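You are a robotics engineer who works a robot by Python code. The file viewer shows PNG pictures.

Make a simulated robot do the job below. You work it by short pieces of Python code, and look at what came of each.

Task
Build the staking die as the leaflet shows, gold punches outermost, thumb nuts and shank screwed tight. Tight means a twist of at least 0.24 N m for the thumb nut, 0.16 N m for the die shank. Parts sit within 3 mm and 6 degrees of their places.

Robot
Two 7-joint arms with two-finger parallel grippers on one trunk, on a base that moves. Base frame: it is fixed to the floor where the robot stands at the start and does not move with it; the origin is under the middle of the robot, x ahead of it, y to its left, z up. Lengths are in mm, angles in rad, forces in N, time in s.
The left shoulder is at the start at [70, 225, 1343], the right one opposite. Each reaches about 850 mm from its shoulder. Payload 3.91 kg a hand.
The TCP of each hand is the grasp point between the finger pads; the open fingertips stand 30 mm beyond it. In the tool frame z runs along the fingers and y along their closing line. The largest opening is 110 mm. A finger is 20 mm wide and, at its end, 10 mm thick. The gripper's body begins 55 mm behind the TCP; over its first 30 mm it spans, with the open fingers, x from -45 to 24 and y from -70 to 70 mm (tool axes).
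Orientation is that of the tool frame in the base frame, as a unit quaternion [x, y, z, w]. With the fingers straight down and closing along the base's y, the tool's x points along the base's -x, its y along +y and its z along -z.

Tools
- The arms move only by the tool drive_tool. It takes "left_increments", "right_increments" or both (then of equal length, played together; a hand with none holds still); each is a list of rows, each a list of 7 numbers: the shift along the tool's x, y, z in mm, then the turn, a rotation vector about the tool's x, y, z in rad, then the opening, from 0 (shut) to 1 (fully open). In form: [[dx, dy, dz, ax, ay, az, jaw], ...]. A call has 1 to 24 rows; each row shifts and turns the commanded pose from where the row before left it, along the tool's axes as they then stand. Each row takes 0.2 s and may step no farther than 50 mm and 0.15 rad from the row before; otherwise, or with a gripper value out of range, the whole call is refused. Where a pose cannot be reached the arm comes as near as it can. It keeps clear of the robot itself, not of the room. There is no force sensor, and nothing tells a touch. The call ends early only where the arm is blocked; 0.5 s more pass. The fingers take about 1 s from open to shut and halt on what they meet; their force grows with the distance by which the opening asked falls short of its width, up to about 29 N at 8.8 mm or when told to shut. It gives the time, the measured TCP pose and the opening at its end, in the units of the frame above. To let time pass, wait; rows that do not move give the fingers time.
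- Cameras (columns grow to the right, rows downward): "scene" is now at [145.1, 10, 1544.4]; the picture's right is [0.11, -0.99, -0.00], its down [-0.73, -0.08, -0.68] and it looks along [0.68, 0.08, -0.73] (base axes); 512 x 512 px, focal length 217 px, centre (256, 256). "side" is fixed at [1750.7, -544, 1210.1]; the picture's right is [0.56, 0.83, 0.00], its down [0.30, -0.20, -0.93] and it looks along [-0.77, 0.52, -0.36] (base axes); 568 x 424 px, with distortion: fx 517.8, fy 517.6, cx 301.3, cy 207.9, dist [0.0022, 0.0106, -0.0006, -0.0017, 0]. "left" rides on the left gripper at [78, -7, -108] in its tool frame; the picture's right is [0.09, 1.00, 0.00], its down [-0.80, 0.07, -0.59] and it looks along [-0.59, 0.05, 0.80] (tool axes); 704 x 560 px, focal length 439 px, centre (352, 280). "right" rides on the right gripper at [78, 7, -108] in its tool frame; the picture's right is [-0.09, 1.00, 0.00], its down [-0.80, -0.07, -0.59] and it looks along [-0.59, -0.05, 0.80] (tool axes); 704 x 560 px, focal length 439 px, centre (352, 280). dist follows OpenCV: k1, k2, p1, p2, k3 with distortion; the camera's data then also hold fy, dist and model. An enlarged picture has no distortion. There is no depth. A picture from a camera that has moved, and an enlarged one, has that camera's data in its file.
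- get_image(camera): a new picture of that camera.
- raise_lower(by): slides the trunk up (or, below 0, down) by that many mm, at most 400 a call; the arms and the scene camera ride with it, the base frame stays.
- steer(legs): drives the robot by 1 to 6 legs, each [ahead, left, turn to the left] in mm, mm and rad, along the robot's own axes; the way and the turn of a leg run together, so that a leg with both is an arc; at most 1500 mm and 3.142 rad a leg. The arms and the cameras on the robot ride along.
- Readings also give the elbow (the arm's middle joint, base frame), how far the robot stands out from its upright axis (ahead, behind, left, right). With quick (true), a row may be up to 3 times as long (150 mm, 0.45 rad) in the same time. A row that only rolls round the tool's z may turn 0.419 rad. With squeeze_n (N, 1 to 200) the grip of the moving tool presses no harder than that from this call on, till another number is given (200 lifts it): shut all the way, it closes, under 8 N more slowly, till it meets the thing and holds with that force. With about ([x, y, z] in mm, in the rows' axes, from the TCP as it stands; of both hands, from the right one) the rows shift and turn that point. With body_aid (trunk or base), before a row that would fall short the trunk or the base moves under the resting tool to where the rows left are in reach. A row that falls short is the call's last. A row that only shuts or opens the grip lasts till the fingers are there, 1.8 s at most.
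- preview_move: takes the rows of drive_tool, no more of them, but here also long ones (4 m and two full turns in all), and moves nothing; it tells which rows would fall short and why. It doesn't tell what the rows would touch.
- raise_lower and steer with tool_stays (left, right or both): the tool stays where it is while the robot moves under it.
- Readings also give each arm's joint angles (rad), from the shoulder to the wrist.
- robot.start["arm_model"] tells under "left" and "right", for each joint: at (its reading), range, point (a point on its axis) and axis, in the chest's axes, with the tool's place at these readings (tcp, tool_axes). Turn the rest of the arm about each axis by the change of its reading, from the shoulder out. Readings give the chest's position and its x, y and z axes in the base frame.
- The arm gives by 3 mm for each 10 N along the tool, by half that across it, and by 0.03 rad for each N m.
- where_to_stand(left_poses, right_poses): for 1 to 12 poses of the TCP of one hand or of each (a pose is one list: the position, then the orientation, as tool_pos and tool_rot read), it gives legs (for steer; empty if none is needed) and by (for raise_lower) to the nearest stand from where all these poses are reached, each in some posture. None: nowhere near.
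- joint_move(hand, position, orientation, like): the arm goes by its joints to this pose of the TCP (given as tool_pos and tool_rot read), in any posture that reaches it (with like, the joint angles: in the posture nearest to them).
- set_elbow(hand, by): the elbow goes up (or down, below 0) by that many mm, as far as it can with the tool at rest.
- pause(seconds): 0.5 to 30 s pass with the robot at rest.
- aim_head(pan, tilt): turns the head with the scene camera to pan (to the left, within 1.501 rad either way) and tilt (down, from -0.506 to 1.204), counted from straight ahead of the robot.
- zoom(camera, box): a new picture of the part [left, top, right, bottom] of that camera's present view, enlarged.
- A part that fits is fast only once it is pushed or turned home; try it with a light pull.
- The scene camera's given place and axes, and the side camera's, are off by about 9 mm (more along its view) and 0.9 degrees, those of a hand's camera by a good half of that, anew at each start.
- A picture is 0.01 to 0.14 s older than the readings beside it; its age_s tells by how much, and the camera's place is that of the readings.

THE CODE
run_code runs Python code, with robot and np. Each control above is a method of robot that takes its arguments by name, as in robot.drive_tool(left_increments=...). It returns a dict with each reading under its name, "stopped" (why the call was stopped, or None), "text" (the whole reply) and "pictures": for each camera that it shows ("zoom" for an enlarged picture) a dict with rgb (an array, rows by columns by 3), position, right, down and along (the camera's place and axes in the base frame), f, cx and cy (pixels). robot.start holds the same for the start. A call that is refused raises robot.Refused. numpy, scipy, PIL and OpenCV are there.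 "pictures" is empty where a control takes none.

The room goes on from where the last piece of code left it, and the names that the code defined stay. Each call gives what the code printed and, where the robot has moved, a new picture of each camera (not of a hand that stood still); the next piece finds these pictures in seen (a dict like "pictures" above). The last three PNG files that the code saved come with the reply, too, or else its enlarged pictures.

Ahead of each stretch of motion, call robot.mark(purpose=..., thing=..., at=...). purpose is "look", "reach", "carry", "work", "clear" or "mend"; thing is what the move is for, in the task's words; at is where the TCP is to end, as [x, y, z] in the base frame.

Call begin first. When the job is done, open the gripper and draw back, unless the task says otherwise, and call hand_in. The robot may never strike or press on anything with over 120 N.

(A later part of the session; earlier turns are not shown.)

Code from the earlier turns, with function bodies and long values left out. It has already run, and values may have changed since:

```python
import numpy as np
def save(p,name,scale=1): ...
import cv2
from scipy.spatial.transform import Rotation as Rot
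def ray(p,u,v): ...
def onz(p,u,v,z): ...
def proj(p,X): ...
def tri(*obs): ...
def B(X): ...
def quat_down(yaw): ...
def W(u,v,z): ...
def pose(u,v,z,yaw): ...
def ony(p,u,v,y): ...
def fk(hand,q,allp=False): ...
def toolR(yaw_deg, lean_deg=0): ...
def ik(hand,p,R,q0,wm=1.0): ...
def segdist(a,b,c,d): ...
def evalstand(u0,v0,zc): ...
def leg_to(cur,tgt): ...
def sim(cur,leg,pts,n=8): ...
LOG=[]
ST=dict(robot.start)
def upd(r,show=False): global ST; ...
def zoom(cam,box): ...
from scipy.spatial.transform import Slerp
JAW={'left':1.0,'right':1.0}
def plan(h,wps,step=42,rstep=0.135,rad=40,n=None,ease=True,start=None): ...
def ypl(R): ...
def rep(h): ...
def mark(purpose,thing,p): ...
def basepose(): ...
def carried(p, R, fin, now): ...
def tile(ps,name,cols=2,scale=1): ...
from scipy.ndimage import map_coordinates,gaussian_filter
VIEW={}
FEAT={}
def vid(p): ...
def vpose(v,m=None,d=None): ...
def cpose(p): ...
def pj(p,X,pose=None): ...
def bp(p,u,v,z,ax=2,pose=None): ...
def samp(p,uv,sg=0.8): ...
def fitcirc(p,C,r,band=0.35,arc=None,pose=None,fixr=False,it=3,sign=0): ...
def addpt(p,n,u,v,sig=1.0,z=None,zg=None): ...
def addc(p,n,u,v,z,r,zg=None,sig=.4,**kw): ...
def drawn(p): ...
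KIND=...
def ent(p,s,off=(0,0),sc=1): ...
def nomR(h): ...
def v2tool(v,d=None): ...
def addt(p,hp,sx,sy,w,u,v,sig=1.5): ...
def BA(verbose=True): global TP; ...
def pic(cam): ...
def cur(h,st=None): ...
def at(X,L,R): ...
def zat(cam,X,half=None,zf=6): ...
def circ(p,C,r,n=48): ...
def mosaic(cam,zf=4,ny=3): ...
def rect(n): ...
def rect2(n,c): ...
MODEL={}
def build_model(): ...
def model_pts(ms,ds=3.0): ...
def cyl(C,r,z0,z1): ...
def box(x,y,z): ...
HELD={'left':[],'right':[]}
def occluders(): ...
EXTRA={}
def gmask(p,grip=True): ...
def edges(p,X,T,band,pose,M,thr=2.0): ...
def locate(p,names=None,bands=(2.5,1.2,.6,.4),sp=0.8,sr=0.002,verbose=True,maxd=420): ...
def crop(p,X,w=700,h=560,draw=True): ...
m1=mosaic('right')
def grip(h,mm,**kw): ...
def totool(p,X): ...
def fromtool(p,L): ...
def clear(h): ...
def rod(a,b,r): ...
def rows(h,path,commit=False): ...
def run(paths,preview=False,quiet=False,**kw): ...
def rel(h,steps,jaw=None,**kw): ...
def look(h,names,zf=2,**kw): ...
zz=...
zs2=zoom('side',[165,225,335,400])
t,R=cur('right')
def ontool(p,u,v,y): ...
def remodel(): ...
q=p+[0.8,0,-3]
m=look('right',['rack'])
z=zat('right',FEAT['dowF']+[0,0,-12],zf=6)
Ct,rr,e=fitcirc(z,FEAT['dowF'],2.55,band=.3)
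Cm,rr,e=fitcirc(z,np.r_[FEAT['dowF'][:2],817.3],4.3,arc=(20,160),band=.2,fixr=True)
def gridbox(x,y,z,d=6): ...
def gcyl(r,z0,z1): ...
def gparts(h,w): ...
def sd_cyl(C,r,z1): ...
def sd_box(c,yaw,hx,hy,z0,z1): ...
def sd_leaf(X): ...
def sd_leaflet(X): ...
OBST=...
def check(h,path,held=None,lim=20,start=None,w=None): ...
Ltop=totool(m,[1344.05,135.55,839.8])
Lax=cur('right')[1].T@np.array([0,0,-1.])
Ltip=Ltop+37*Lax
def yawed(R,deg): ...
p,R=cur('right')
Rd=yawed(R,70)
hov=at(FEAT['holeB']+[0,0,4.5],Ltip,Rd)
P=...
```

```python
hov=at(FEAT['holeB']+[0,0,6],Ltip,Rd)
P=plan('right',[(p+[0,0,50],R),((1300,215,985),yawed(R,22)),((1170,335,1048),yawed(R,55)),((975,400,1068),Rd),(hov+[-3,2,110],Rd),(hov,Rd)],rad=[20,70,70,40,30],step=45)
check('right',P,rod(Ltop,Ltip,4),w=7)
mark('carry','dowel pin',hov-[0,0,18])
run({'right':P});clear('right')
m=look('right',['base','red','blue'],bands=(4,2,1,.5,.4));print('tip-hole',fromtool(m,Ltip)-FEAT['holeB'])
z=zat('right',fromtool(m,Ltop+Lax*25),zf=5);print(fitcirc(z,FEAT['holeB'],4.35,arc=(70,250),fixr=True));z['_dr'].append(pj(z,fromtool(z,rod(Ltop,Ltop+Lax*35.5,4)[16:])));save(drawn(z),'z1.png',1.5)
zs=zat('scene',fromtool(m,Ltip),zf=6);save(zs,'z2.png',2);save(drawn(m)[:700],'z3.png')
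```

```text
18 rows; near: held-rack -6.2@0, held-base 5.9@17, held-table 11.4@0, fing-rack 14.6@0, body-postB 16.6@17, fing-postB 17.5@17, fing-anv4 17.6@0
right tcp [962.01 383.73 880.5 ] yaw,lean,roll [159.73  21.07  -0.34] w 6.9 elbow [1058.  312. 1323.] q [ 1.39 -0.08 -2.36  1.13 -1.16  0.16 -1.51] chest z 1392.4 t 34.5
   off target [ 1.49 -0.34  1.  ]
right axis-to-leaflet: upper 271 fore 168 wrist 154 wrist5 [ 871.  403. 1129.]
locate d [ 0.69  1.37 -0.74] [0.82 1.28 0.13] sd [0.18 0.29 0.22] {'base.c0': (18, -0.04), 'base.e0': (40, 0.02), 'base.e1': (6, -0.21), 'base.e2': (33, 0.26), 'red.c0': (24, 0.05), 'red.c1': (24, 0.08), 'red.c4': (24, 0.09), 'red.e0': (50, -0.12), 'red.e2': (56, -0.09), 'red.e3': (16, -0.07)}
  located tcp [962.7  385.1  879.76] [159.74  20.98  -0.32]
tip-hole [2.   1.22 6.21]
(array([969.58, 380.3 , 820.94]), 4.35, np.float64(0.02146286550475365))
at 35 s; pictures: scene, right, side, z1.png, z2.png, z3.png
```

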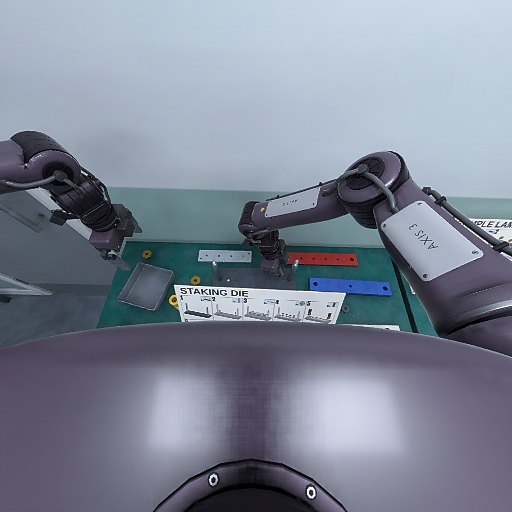

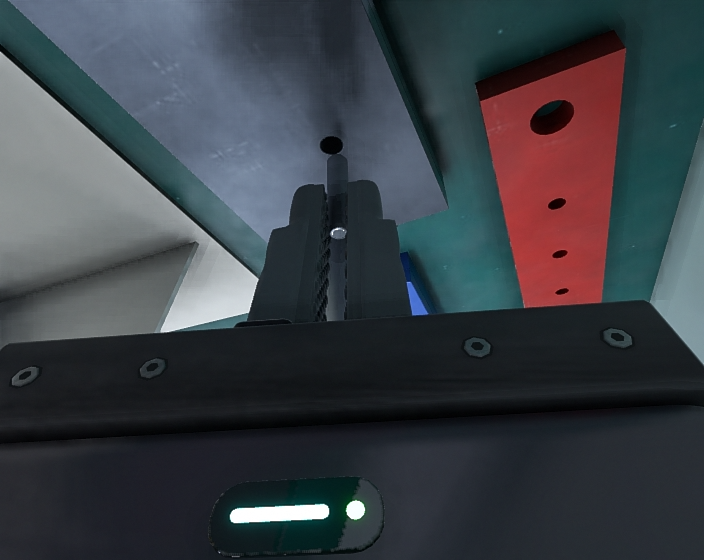

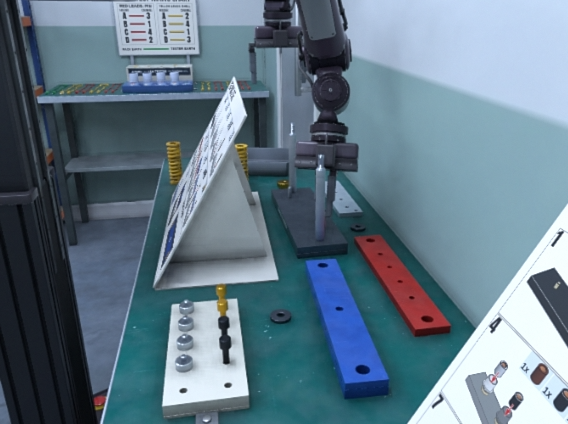

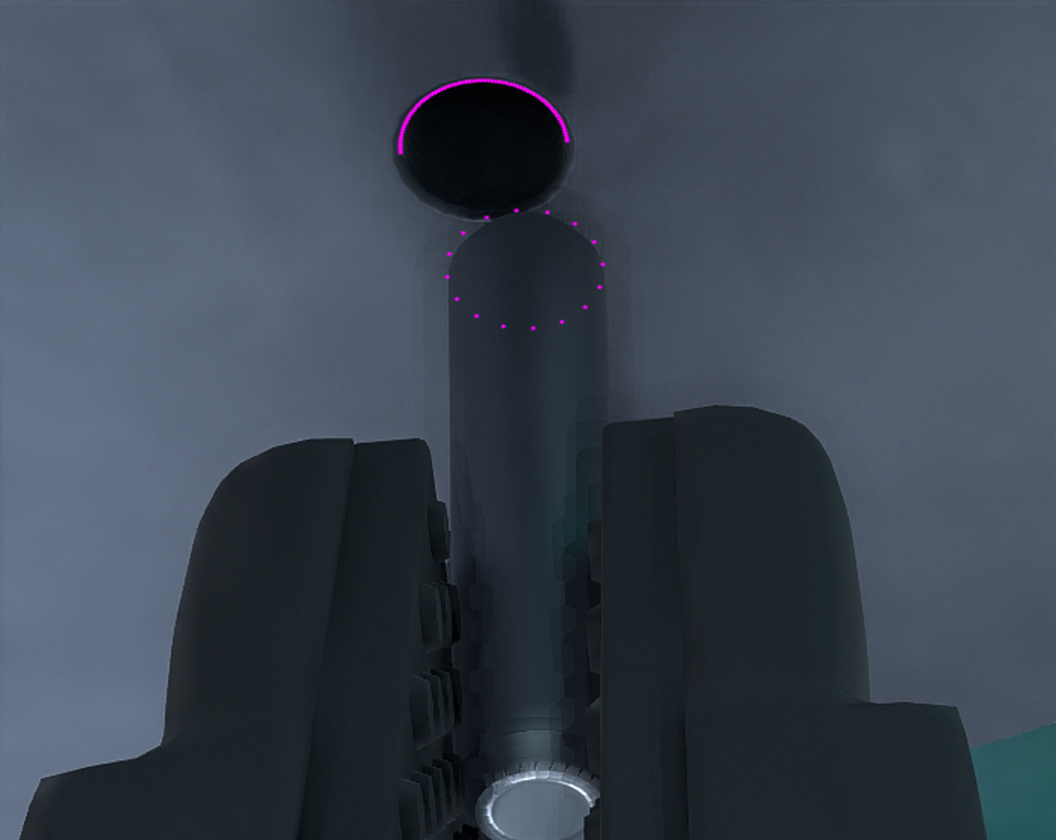

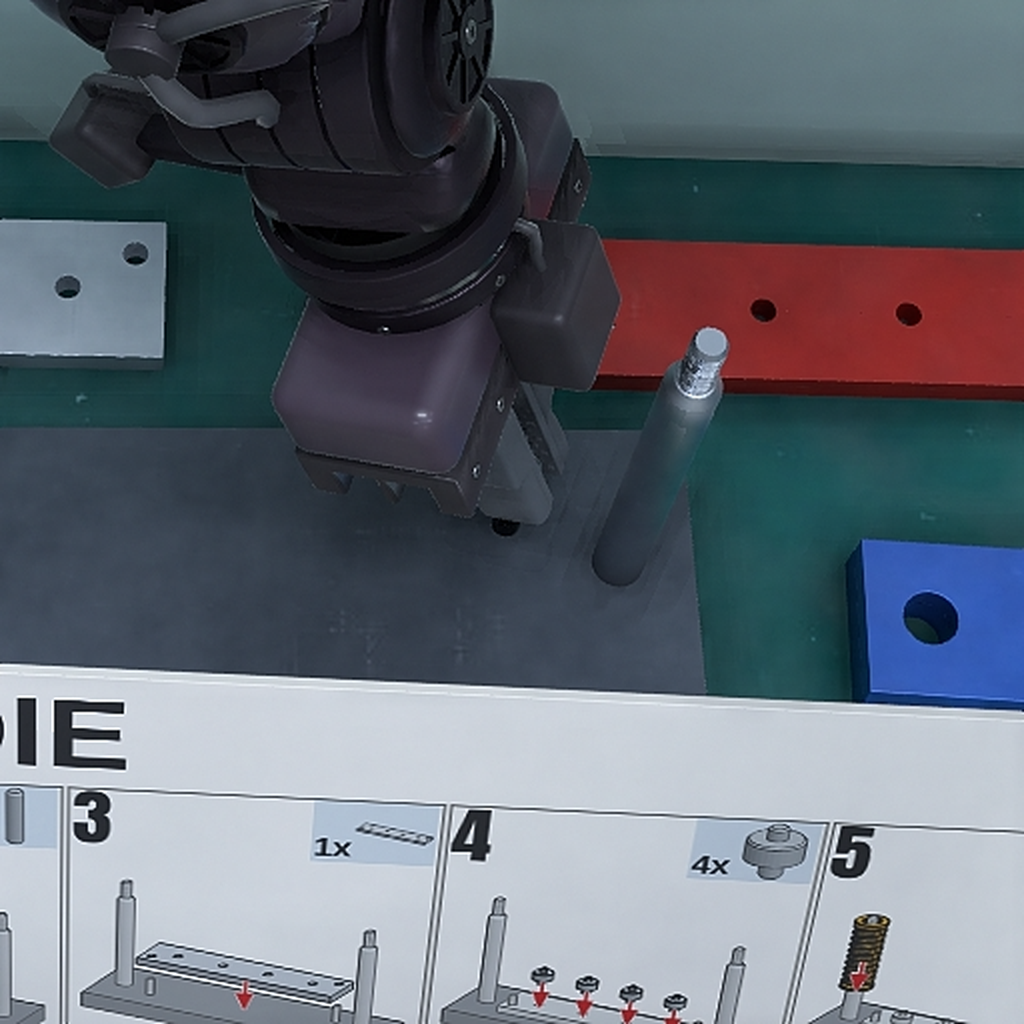

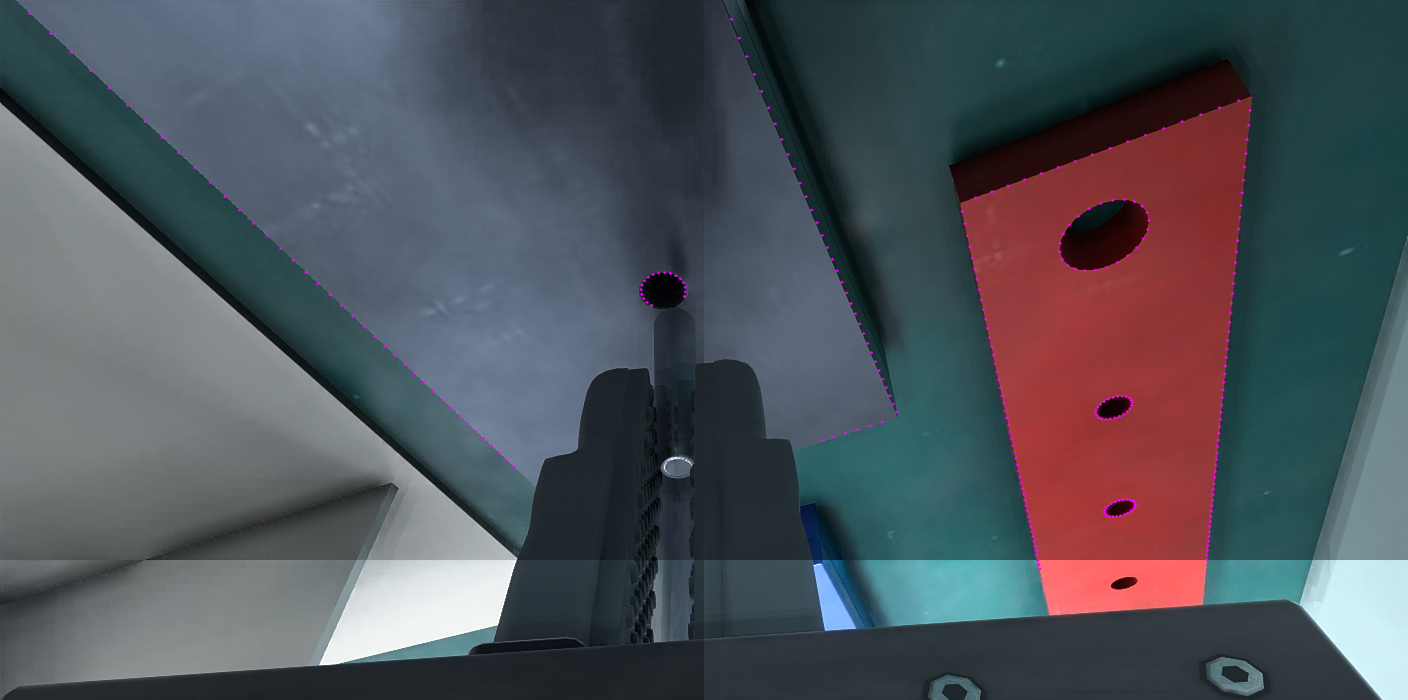

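```python
e=fromtool(m,Ltip)-FEAT['holeB'];c=-e[:2]
mark('work','dowel pin',cur('right')[0]+[c[0],c[1],-18.4])
rel('right',[(*c,-2),(*c,-5),(*c,-9),(*c,-15),(*c,-21.3)])
m=look('right',['base','red','blue']);print('tip-hole',fromtool(m,Ltip)-FEAT['holeB'])
z=zat('right',fromtool(m,Ltop+Lax*16),zf=6);z['_dr']=[pj(z,fromtool(z,rod(Ltop,Ltop+Lax*.01,2.5)[16:]))];save(drawn(z),'z1.png',1.5)
```

```text
right tcp [960.61 383.14 861.56] yaw,lean,roll [159.66  21.52  -0.15] w 6.9 elbow [1055.  306. 1300.] q [ 1.32 -0.08 -2.31  1.05 -1.2   0.12 -1.56] chest z 1385.4 t 35.9
   off target [-0.09 -0.75  3.1 ]
locate d [-0.4   0.7  -0.57] [-1.73  2.53  1.02] sd [0.2  0.26 0.21] {'base.e0': (36, 0.03), 'base.e1': (6, -0.32), 'base.e2': (37, 0.19), 'red.c0': (24, 0.06), 'red.c1': (15, 0.04), 'red.c4': (24, 0.12), 'red.e0': (39, -0.05), 'red.e2': (44, -0.07), 'red.e3': (16, -0.0)}
  located tcp [960.21 383.84 860.99] [159.71  21.42  -0.29]
tip-hole [ -0.1   -0.16 -12.48]
at 36 s; pictures: scene, right, side, z1.png
```

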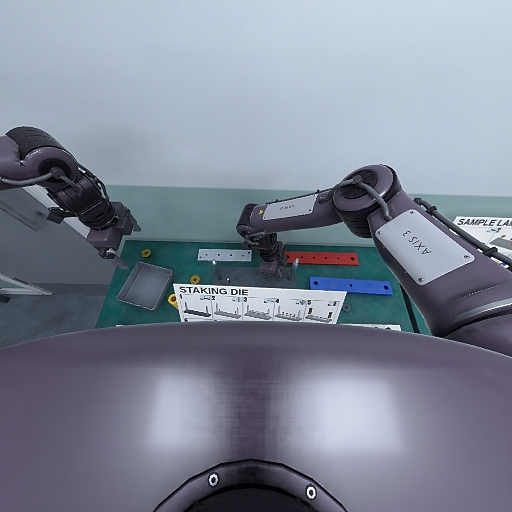

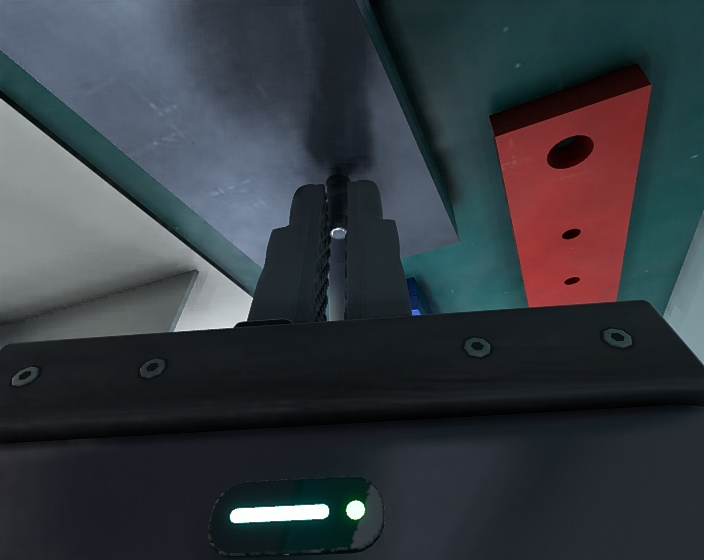

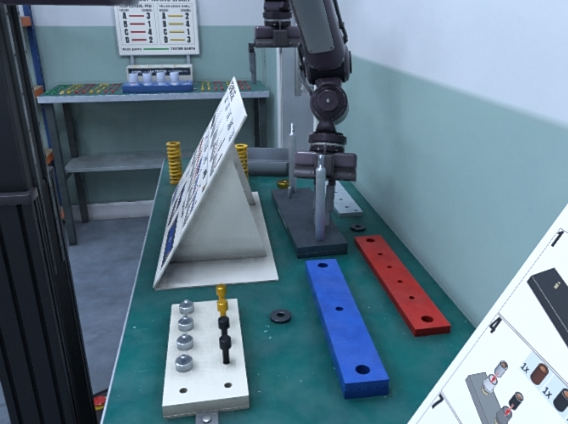

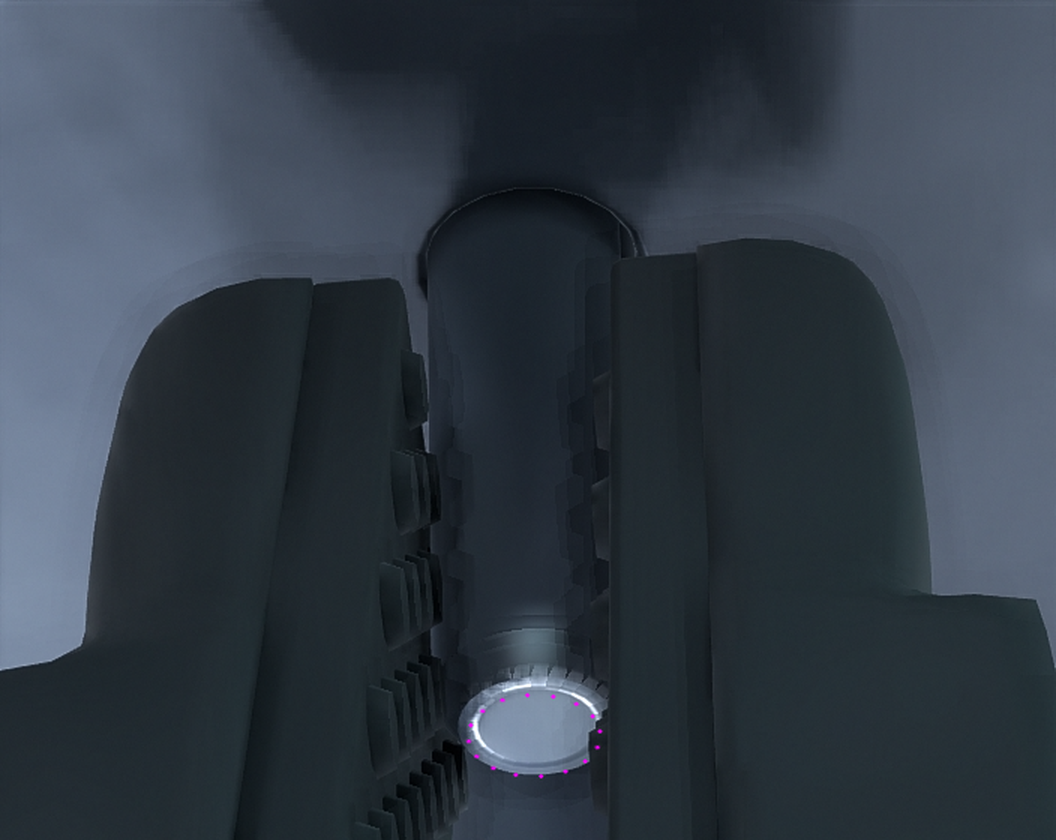

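```python
def bptool(p,u,v,val,ax):
    vv=VIEW[vid(p)];t,R=v2tool(vv,vv['d']);o,Rc=cpose(p);d=R.T@(Rc@np.array([(u-p['cx'])/p['f'],(v-p['cy'])/p['f'],1]));o=R.T@(o-t);return o+d*(val-o[ax])/d[ax]
pr=pic('right');pl=pic('left')
print('body corners',bptool(pr,12,343,-55.5,2),bptool(pr,645,300,-55.5,2),bptool(pl,42,341,-55.5,2),bptool(pl,658,372,-55.5,2))
def paintline(p,cols,r0,r1):
    g=gaussian_filter(p['rgb'].astype(float),(0.7,1.5,0));out=[]
    for c in cols:
        s=np.abs(np.gradient(g[:,c,0]));a,b=int(r0(c)),int(r1(c));i=a+s[a:b].argmax();w=s[i-2:i+3]**2;out.append((c+.5,(np.arange(i-2,i+3)*w).sum()/w.sum()+.5))
    return out
ps=pic('scene');pd=zoom('side',[330,0,568,176]);save(pd,'z1.png',1.5)
o1=paintline(ps,list(range(130,230,15))+list(range(430,500,15)),lambda c:178,lambda c:203)
print(np.array(o1).T)
for vw in (530,540,550):
    print(vw,[round(bp(ps,u,v,vw-0.0175*(bp(ps,u,v,vw,1)[0]-577),1)[2],1) for u,v in o1])
o2=paintline(pd,range(20,560,60),lambda c:max(3,55+c*.41-45),lambda c:55+c*.41+45);print(np.array(o2).T)
for vw in (530,540,550):
    print(vw,[bp(pd,u,v,vw-0.0175*(bp(pd,u,v,vw,1)[0]-577),1)[[0,2]].round(1).tolist() for u,v in o2])
```

```text
body corners [ 23.7  -53.73 -55.5 ] [ 23.25  54.38 -55.5 ] [ 23.38 -54.56 -55.5 ] [ 24.25  54.69 -55.5 ]
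[[130.5  145.5  160.5  175.5  190.5  205.5  220.5  430.5  445.5  460.5  475.5  490.5 ]
 [185.63 186.02 186.52 186.92 187.4  187.79 188.26 194.41 194.83 195.28 195.7  196.17]]
530 [np.float64(1106.5), np.float64(1106.6), np.float64(1106.3), np.float64(1106.4), np.float64(1106.1), np.float64(1106.2), np.float64(1106.1), np.float64(1105.4), np.float64(1105.4), np.float64(1105.3), np.float64(1105.4), np.float64(1105.3)]
540 [np.float64(1096.4), np.float64(1096.5), np.float64(1096.2), np.float64(1096.2), np.float64(1096.0), np.float64(1096.1), np.float64(1095.9), np.float64(1095.2), np.float64(1095.3), np.float64(1095.2), np.float64(1095.3), np.float64(1095.1)]
550 [np.float64(1086.3), np.float64(1086.4), np.float64(1086.1), np.float64(1086.1), np.float64(1085.9), np.float64(1086.0), np.float64(1085.8), np.float64(1085.1), np.float64(1085.1), np.float64(1085.1), np.float64(1085.1), np.float64(1085.0)]
[[ 20.5   80.5  140.5  200.5  260.5  320.5  380.5  440.5  500.5 ]
 [ 55.13  58.   156.93 181.66 205.19 224.55 242.33 256.42 286.5 ]]
530 [[491.6, 1165.3], [705.5, 1169.4], [875.7, 1102.5], [998.9, 1098.9], [1096.3, 1096.8], [1174.7, 1097.3], [1239.3, 1098.5], [1293.1, 1101.1], [1340.8, 1096.8]]
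540 [[452.6, 1164.1], [672.8, 1168.3], [848.0, 1099.4], [974.9, 1095.7], [1075.1, 1093.6], [1155.8, 1094.1], [1222.3, 1095.3], [1277.8, 1098.0], [1326.8, 1093.5]]
550 [[413.6, 1162.9], [640.1, 1167.2], [820.3, 1096.3], [950.8, 1092.5], [1053.9, 1090.3], [1137.0, 1090.8], [1205.4, 1092.1], [1262.4, 1094.8], [1312.9, 1090.2]]
at 36 s; pictures: z1.png
```

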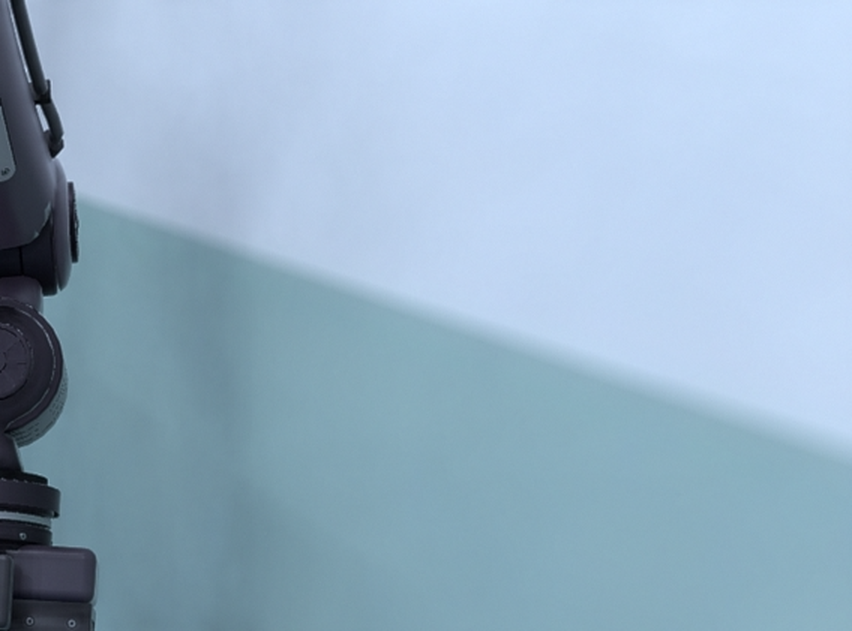

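```python
OBST['wall']=lambda X:538-0.0175*(X[:,0]-577)-X[:,1]
_gp=gparts
def gparts(h,w):
    d=_gp(h,w);d['body']=d['body']*[1,56/58,1];return d
mark('clear','dowel pin',cur('right')[0]+[-10,5,150])
grip('right',24);HELD['right']=[];m=look('right',['base','red'])
OBST['dowB']=sd_cyl(FEAT['holeB'],4,846);EXTRA['dowB']=cyl(FEAT['holeB'],4.5,821,847);MODEL['base']['circ']=[]
MODEL['rack']['circ']=[(FEAT['rackholeK'],4.3),(np.array([1344.4,135.7,817.33]),4.3)]
p,R=cur('right');Ra=toolR(40);g=np.r_[FEAT['anv4'][:2],850.0]
P=plan('right',[(p+[-4,2,60],R),((962,395,1040),toolR(145,15)),((1150,340,1035),toolR(95,5)),(g+[-10,25,110],toolR(50,0),34),(g+[0,0,45],Ra),(g,Ra,34)],rad=[20,45,80,50,20],step=46)
check('right',P);r=run({'right':P},preview=True)
save(zat('right',FEAT['holeB']+[0,0,15]),'z1.png')
```

```text
right width 23.7 t 36.9
locate d [ 0.05  1.38 -0.06] [-1.77  1.31  1.82] sd [0.2  0.24 0.21] {'base.c0': (16, -0.15), 'base.e0': (30, 0.04), 'base.e1': (5, -0.38), 'base.e2': (38, 0.13), 'red.c0': (24, 0.04), 'red.c4': (24, 0.12), 'red.e0': (36, -0.04), 'red.e2': (41, -0.06), 'red.e3': (16, 0.01)}
  located tcp [959.77 383.7  857.29] [159.7   21.48  -0.31]
20 rows; near: fing-rack 2.7@19, fing-anv4 7.1@19, fing-dowB 7.6@0, fing-anv3 10.2@19, fing-base 13.0@0, fing-pun4 13.9@19, body-postB 18.1@0
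20 rows: every row is in reach
at 37 s; pictures: scene, right, side, z1.png
```

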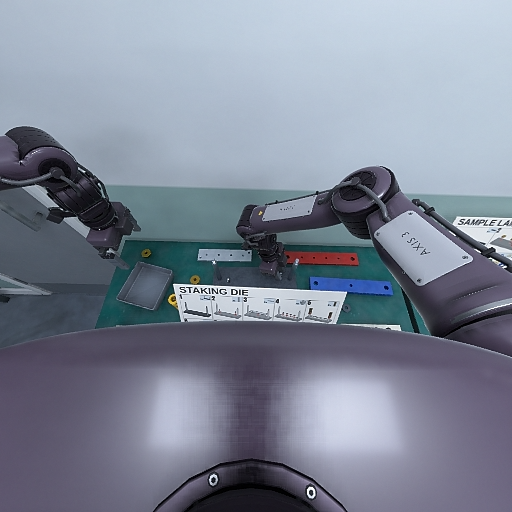

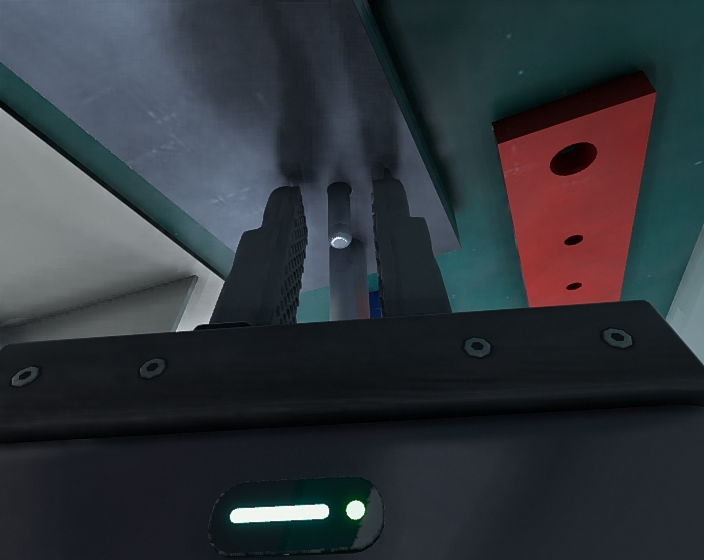

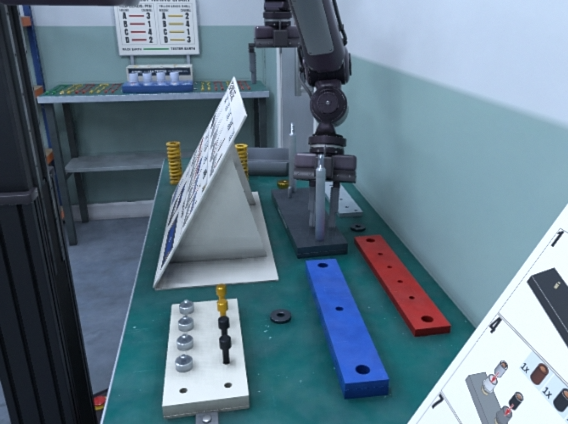

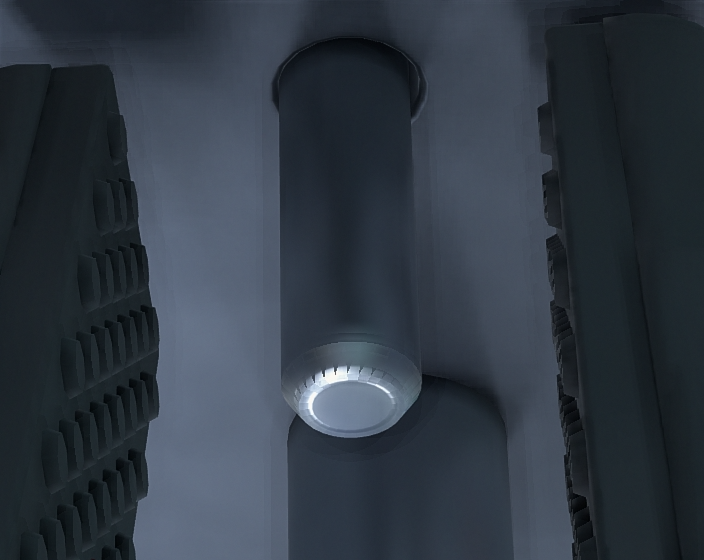

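```python
zB=zat('right',FEAT['holeB']+[0,0,15]);print('dowel B top',fitcirc(zB,FEAT['holeB']+[0,0,24.7],2.4,band=.3))
P=plan('right',[(p+[-4,2,60],R),((962,395,1040),toolR(145,15)),((1150,340,1035),toolR(95,5)),(g+[-10,25,110],toolR(45,0),34),(g+[0,0,22],Ra,34)],rad=[20,45,80,45],step=46)
check('right',P)
mark('reach','anvil',g+[0,0,22]);run({'right':P})
cd=(FEAT['die_d1']+FEAT['die_d2'])/2;yd=np.degrees(np.arctan2(*(FEAT['die_h4']-FEAT['die_h1'])[[1,0]]));print(cd,yd)
Rl=toolR(180+yd);gl=np.r_[cd[:2],831.3]
P=plan('left',[((680,455,1010),Rl,80),(gl+[0,-1,95],Rl,66),(gl+[0,0,14],Rl,66)],rad=[70,40],step=44)
check('left',P);r=run({'left':P},preview=True)
```

```text
dowel B top (array([969.07, 380.21, 845.64]), np.float64(2.6433201806340834), np.float64(0.041040830779168314))
20 rows; near: fing-dowB 7.6@0, fing-base 13.1@0, fing-pun4 15.5@19, fing-anv4 16.1@19, fing-anv3 17.7@19, body-postB 18.1@0
right tcp [1302.81  136.48  872.67] yaw,lean,roll [40.25 -0.31  0.11] w 34.4 elbow [1399.   10. 1383.] q [ 1.2   1.62 -2.33  1.93 -0.47 -0.31 -0.6 ] chest z 1395.1 t 42.0
   off target [-1.59 -0.04  0.67]
[758.75 468.72 809.2 ] -0.8154112258061772
10 rows; near: fing-die 9.8@9, body-wall 10.0@9, fing-base 14.0@9, fing-table 15.6@9, fing-wall 18.1@9
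10 rows: every row is in reach
at 42 s; pictures: scene, right, side, 208_zoom.png
```

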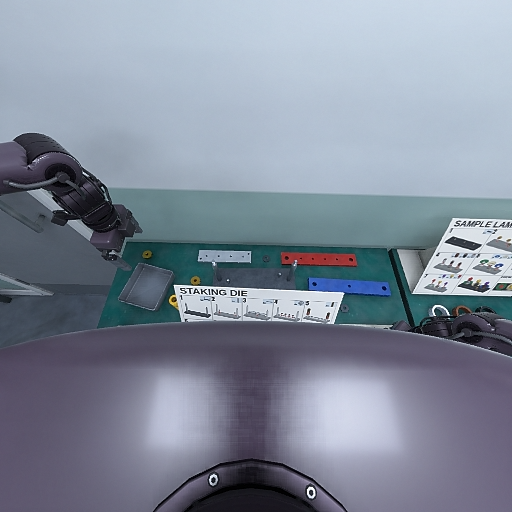

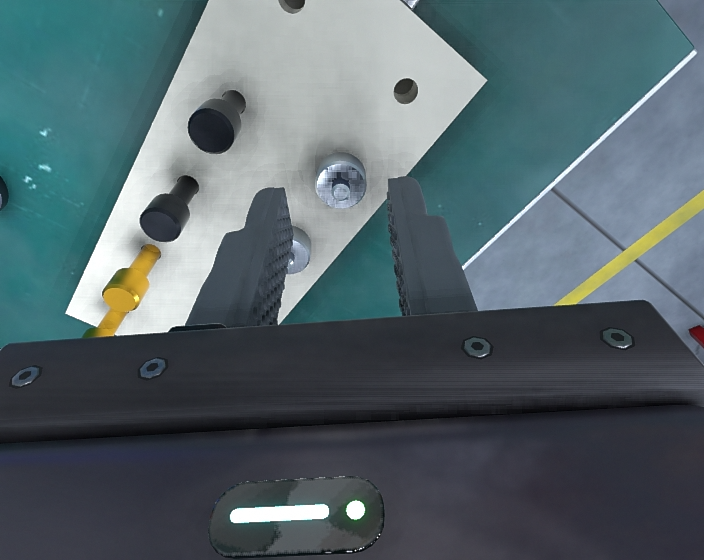

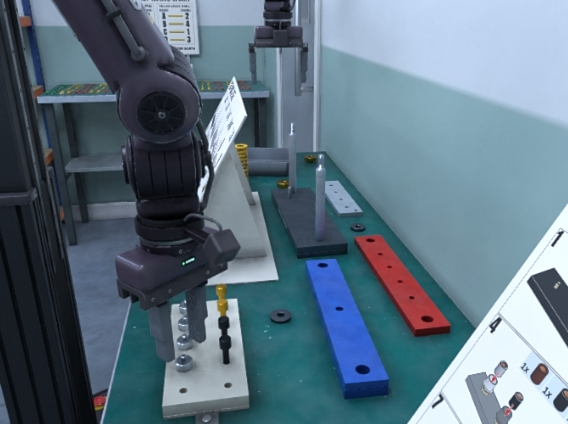

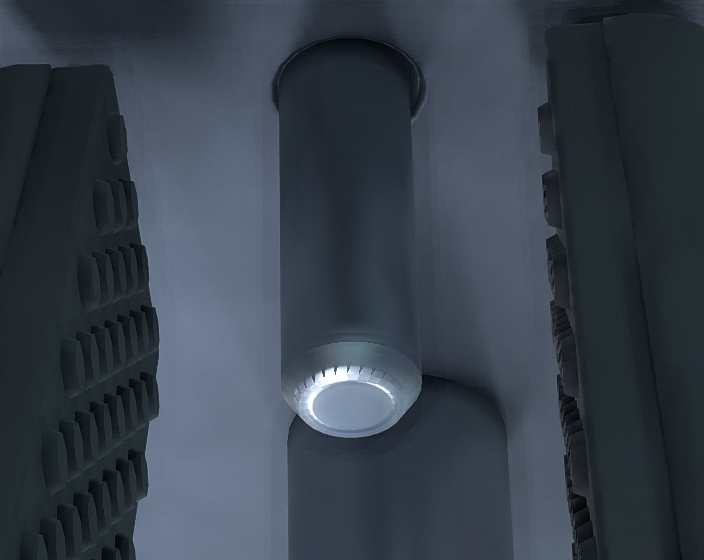

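```python
def scene_look(Xs,names,zf=6):
    ps=[zat('scene',X,zf=zf) for X in Xs]
    locate(ps[0],names,maxd=2000,bands=(3,1.5,.8,.6));return ps
zs=scene_look([(875,410,820)],['base','die','red'],zf=4)[0]
zA=zat('scene',FEAT['holeA']);zB=zat('scene',FEAT['holeB']);zD=zat('side',FEAT['holeA']+[0,0,15])
for z in (zA,zB,zD):
    for n in 'AB': circ(z,FEAT['hole'+n]+[0,0,24.7],4,16)
tile([cv2.resize(crop(z,FEAT['hole'+n]+[0,0,15],120,120),None,fx=5,fy=5,interpolation=cv2.INTER_CUBIC) for z,n in ((zA,'A'),(zB,'B'),(zD,'A'))],'z1.png',cols=3)
mark('reach','die plate',gl)
run({'left':P});clear('left')
ml=look('left',['die','base'],bands=(4,2,1,.5,.4));save(drawn(ml)[:760],'z2.png')
```

```text
locate d [-0.14  0.03 -0.04] [0.01 0.49 0.15] sd [0.72 0.7  0.65] {'base.e0': (48, 0.94), 'base.e1': (24, -0.35), 'base.e2': (90, 0.09), 'base.e3': (22, 0.09), 'die.c0': (24, 0.5), 'die.c1': (24, 0.46), 'die.c2': (24, 0.56), 'die.c3': (24, 0.44), 'die.c4': (24, 0.31), 'die.c5': (24, 0.49), 'die.e0': (60, -0.02), 'die.e1': (16, -0.01), 'die.e2': (68, -0.05), 'die.e3': (16, -0.23), 'red.c0': (24, 0.42), 'red.c1': (24, 0.56), 'red.c4': (24, 0.46), 'red.e0': (36, -0.31), 'red.e2': (47, -0.0), 'red.e3': (16, -0.22)}
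left tcp [758.21 468.7  846.16] yaw,lean,roll [179.24  -0.19   0.11] w 66.3 elbow [ 606.  305. 1296.] q [ 1.26  0.19 -2.16  0.98 -0.86  0.07  0.91] chest z 1396.7 t 45.1
   off target [-0.54 -0.02  0.86]
left axis-to-leaflet: upper 247 fore 189 wrist 209 wrist5 [ 762.  460. 1115.]
locate d [-0.37  1.11 -0.32] [0.96 0.5  1.27] sd [0.28 0.3  0.26] {'base.e2': (10, -0.0), 'base.e3': (16, 0.0), 'die.c3': (4, 0.03)}
  located tcp [757.84 469.82 845.84] [179.31  -0.22   0.16]
at 45 s; pictures: scene, left, side, z1.png, z2.png
```

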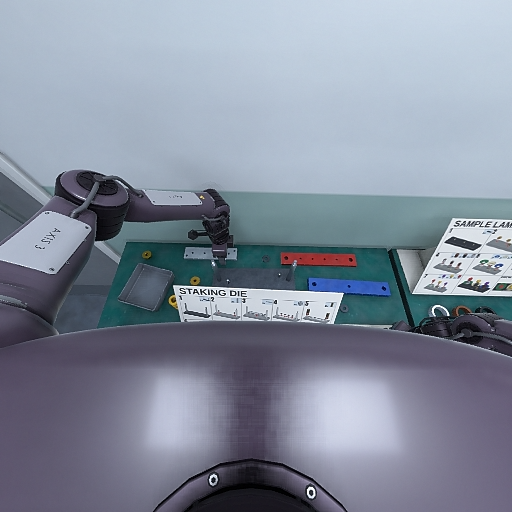

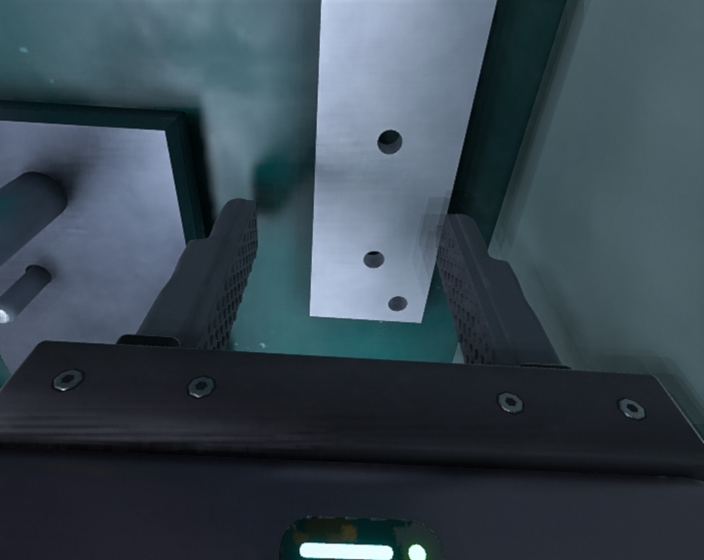

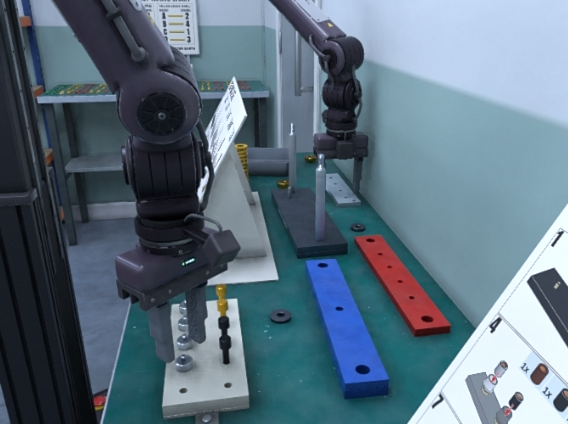

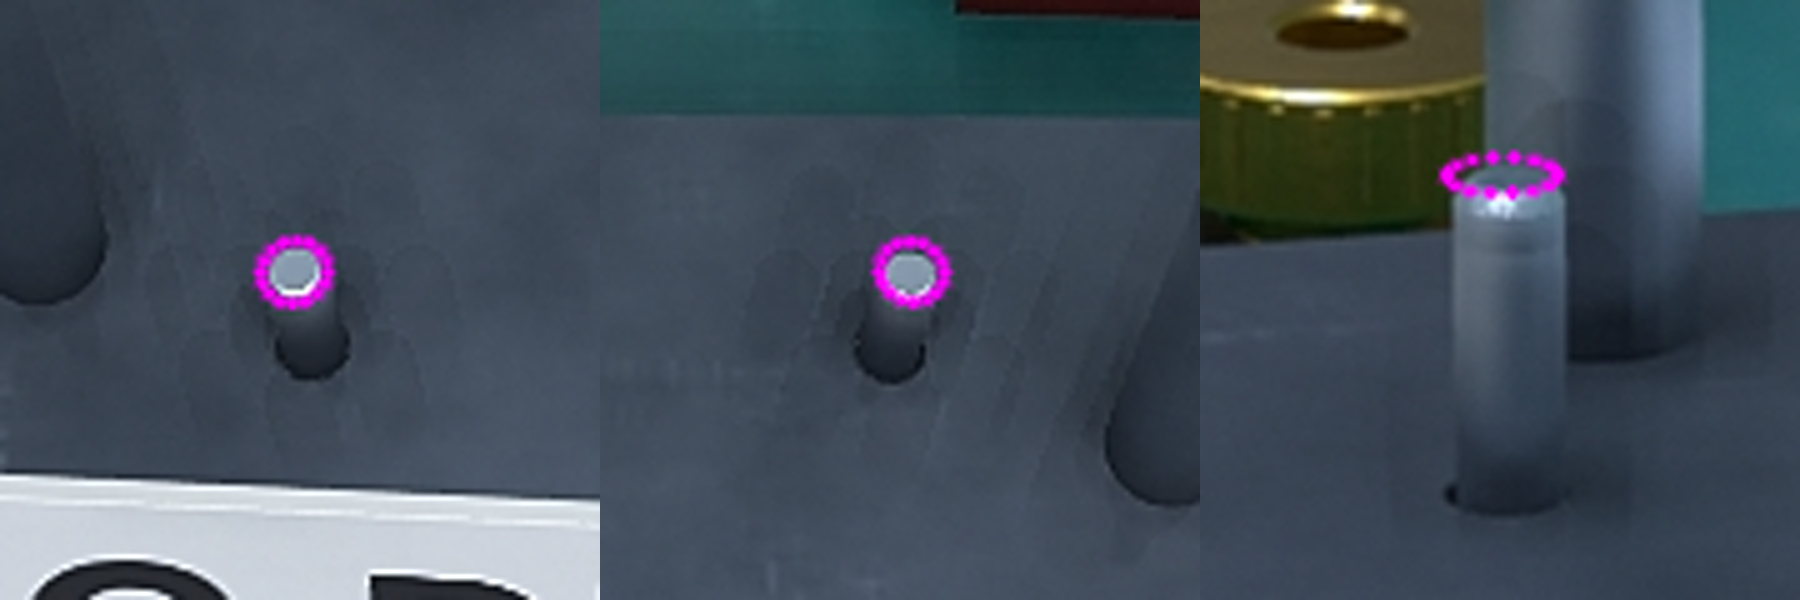

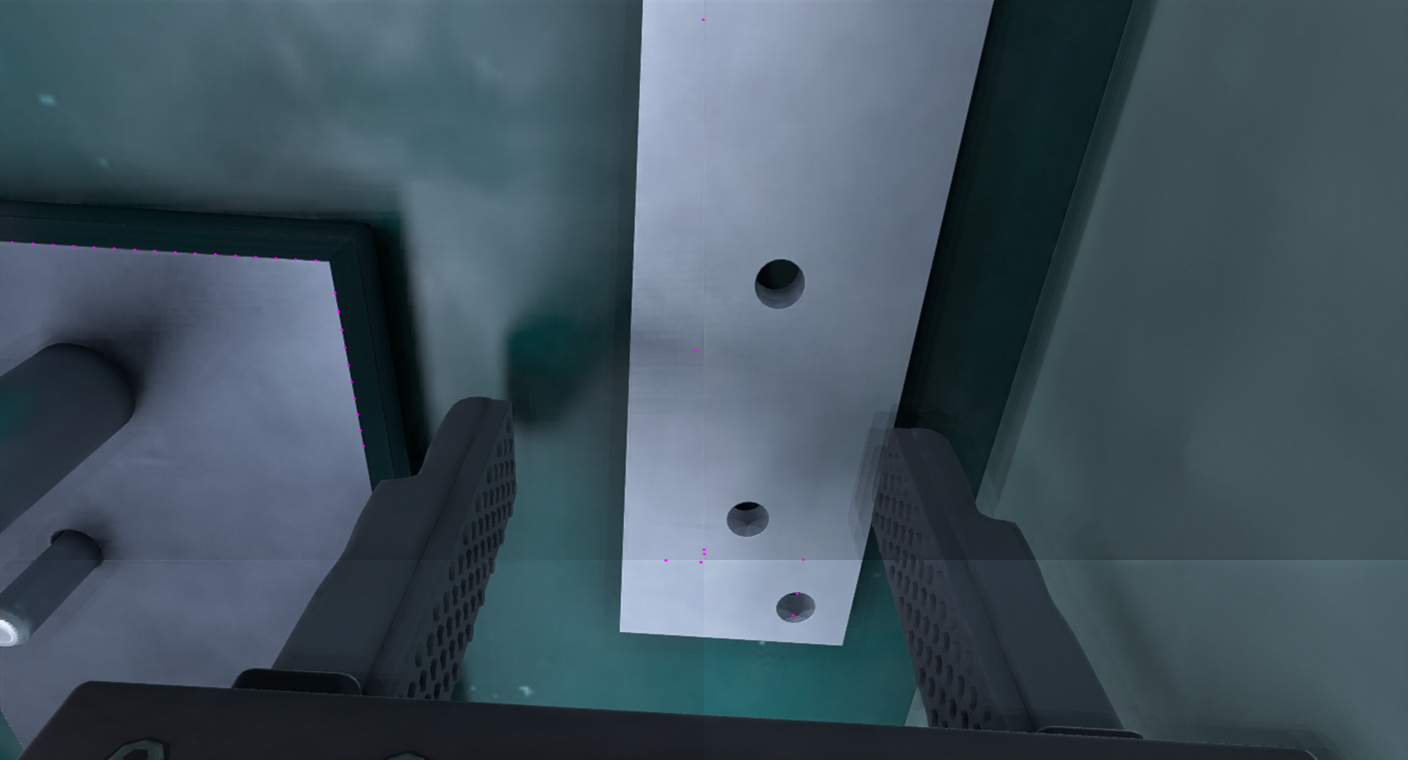

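```python
za=zat('scene',(740,440,810),zf=5);zb=zat('side',(760,470,830),zf=5)
for z in (za,zb):
    z['_dr']=[pj(z,model_pts({'d':MODEL['die'],'b':MODEL['base']},8)[0])]
save(drawn(za),'z1.png',2);save(drawn(zb),'z2.png',2)
for u,v in ((780,284),(748,519),(796,607),(620,631),(842,645)): print(bp(ml,u,v,809.2))
print(LOG[-1]['text'])
```

```text
[726.02 481.54 809.2 ]
[773.54 480.74 809.2 ]
[795.44 493.26 809.2 ]
[804.69 455.5  809.2 ]
[805.6  504.91 809.2 ]
clock: 45.1
left_tool_pos: [881.4, 141.2, 848.0]
left_tool_rot: [0.203, 0.979, 0.001, 0.001]
left_gripper_width: 66.3
left_joint angles: [1.264, 0.187, -2.162, 0.983, -0.864, 0.068, 0.909]
left_elbow: [677.0, 46.9, 1296.0]
right_tool_pos: [1255.9, -377.5, 873.2]
right_tool_rot: [0.988, 0.152, 0.002, 0.0]
right_gripper_width: 34.4
right_joint angles: [1.203, 1.625, -2.33, 1.932, -0.464, -0.312, -0.597]
right_elbow: [1294.3, -530.6, 1383.0]
left joints allow a turn about the tool's z of: [4.189, -4.712]
trunk travel left (down, up): [-891.0, 49.0]
robot x, y, heading: [784.6, -379.1, 1.171]
stands out: [574.0, 265.0, 343.0, 590.0]
chest position: [788.0, -377.9, 1396.7]
chest axes: [[0.3899, 0.9209, -0.0032], [-0.9209, 0.3899, 0.0018], [0.0029, 0.0023, 1.0]]
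head pan, tilt: [0.0, 1.1]
at 45 s; pictures: z1.png, z2.png
```

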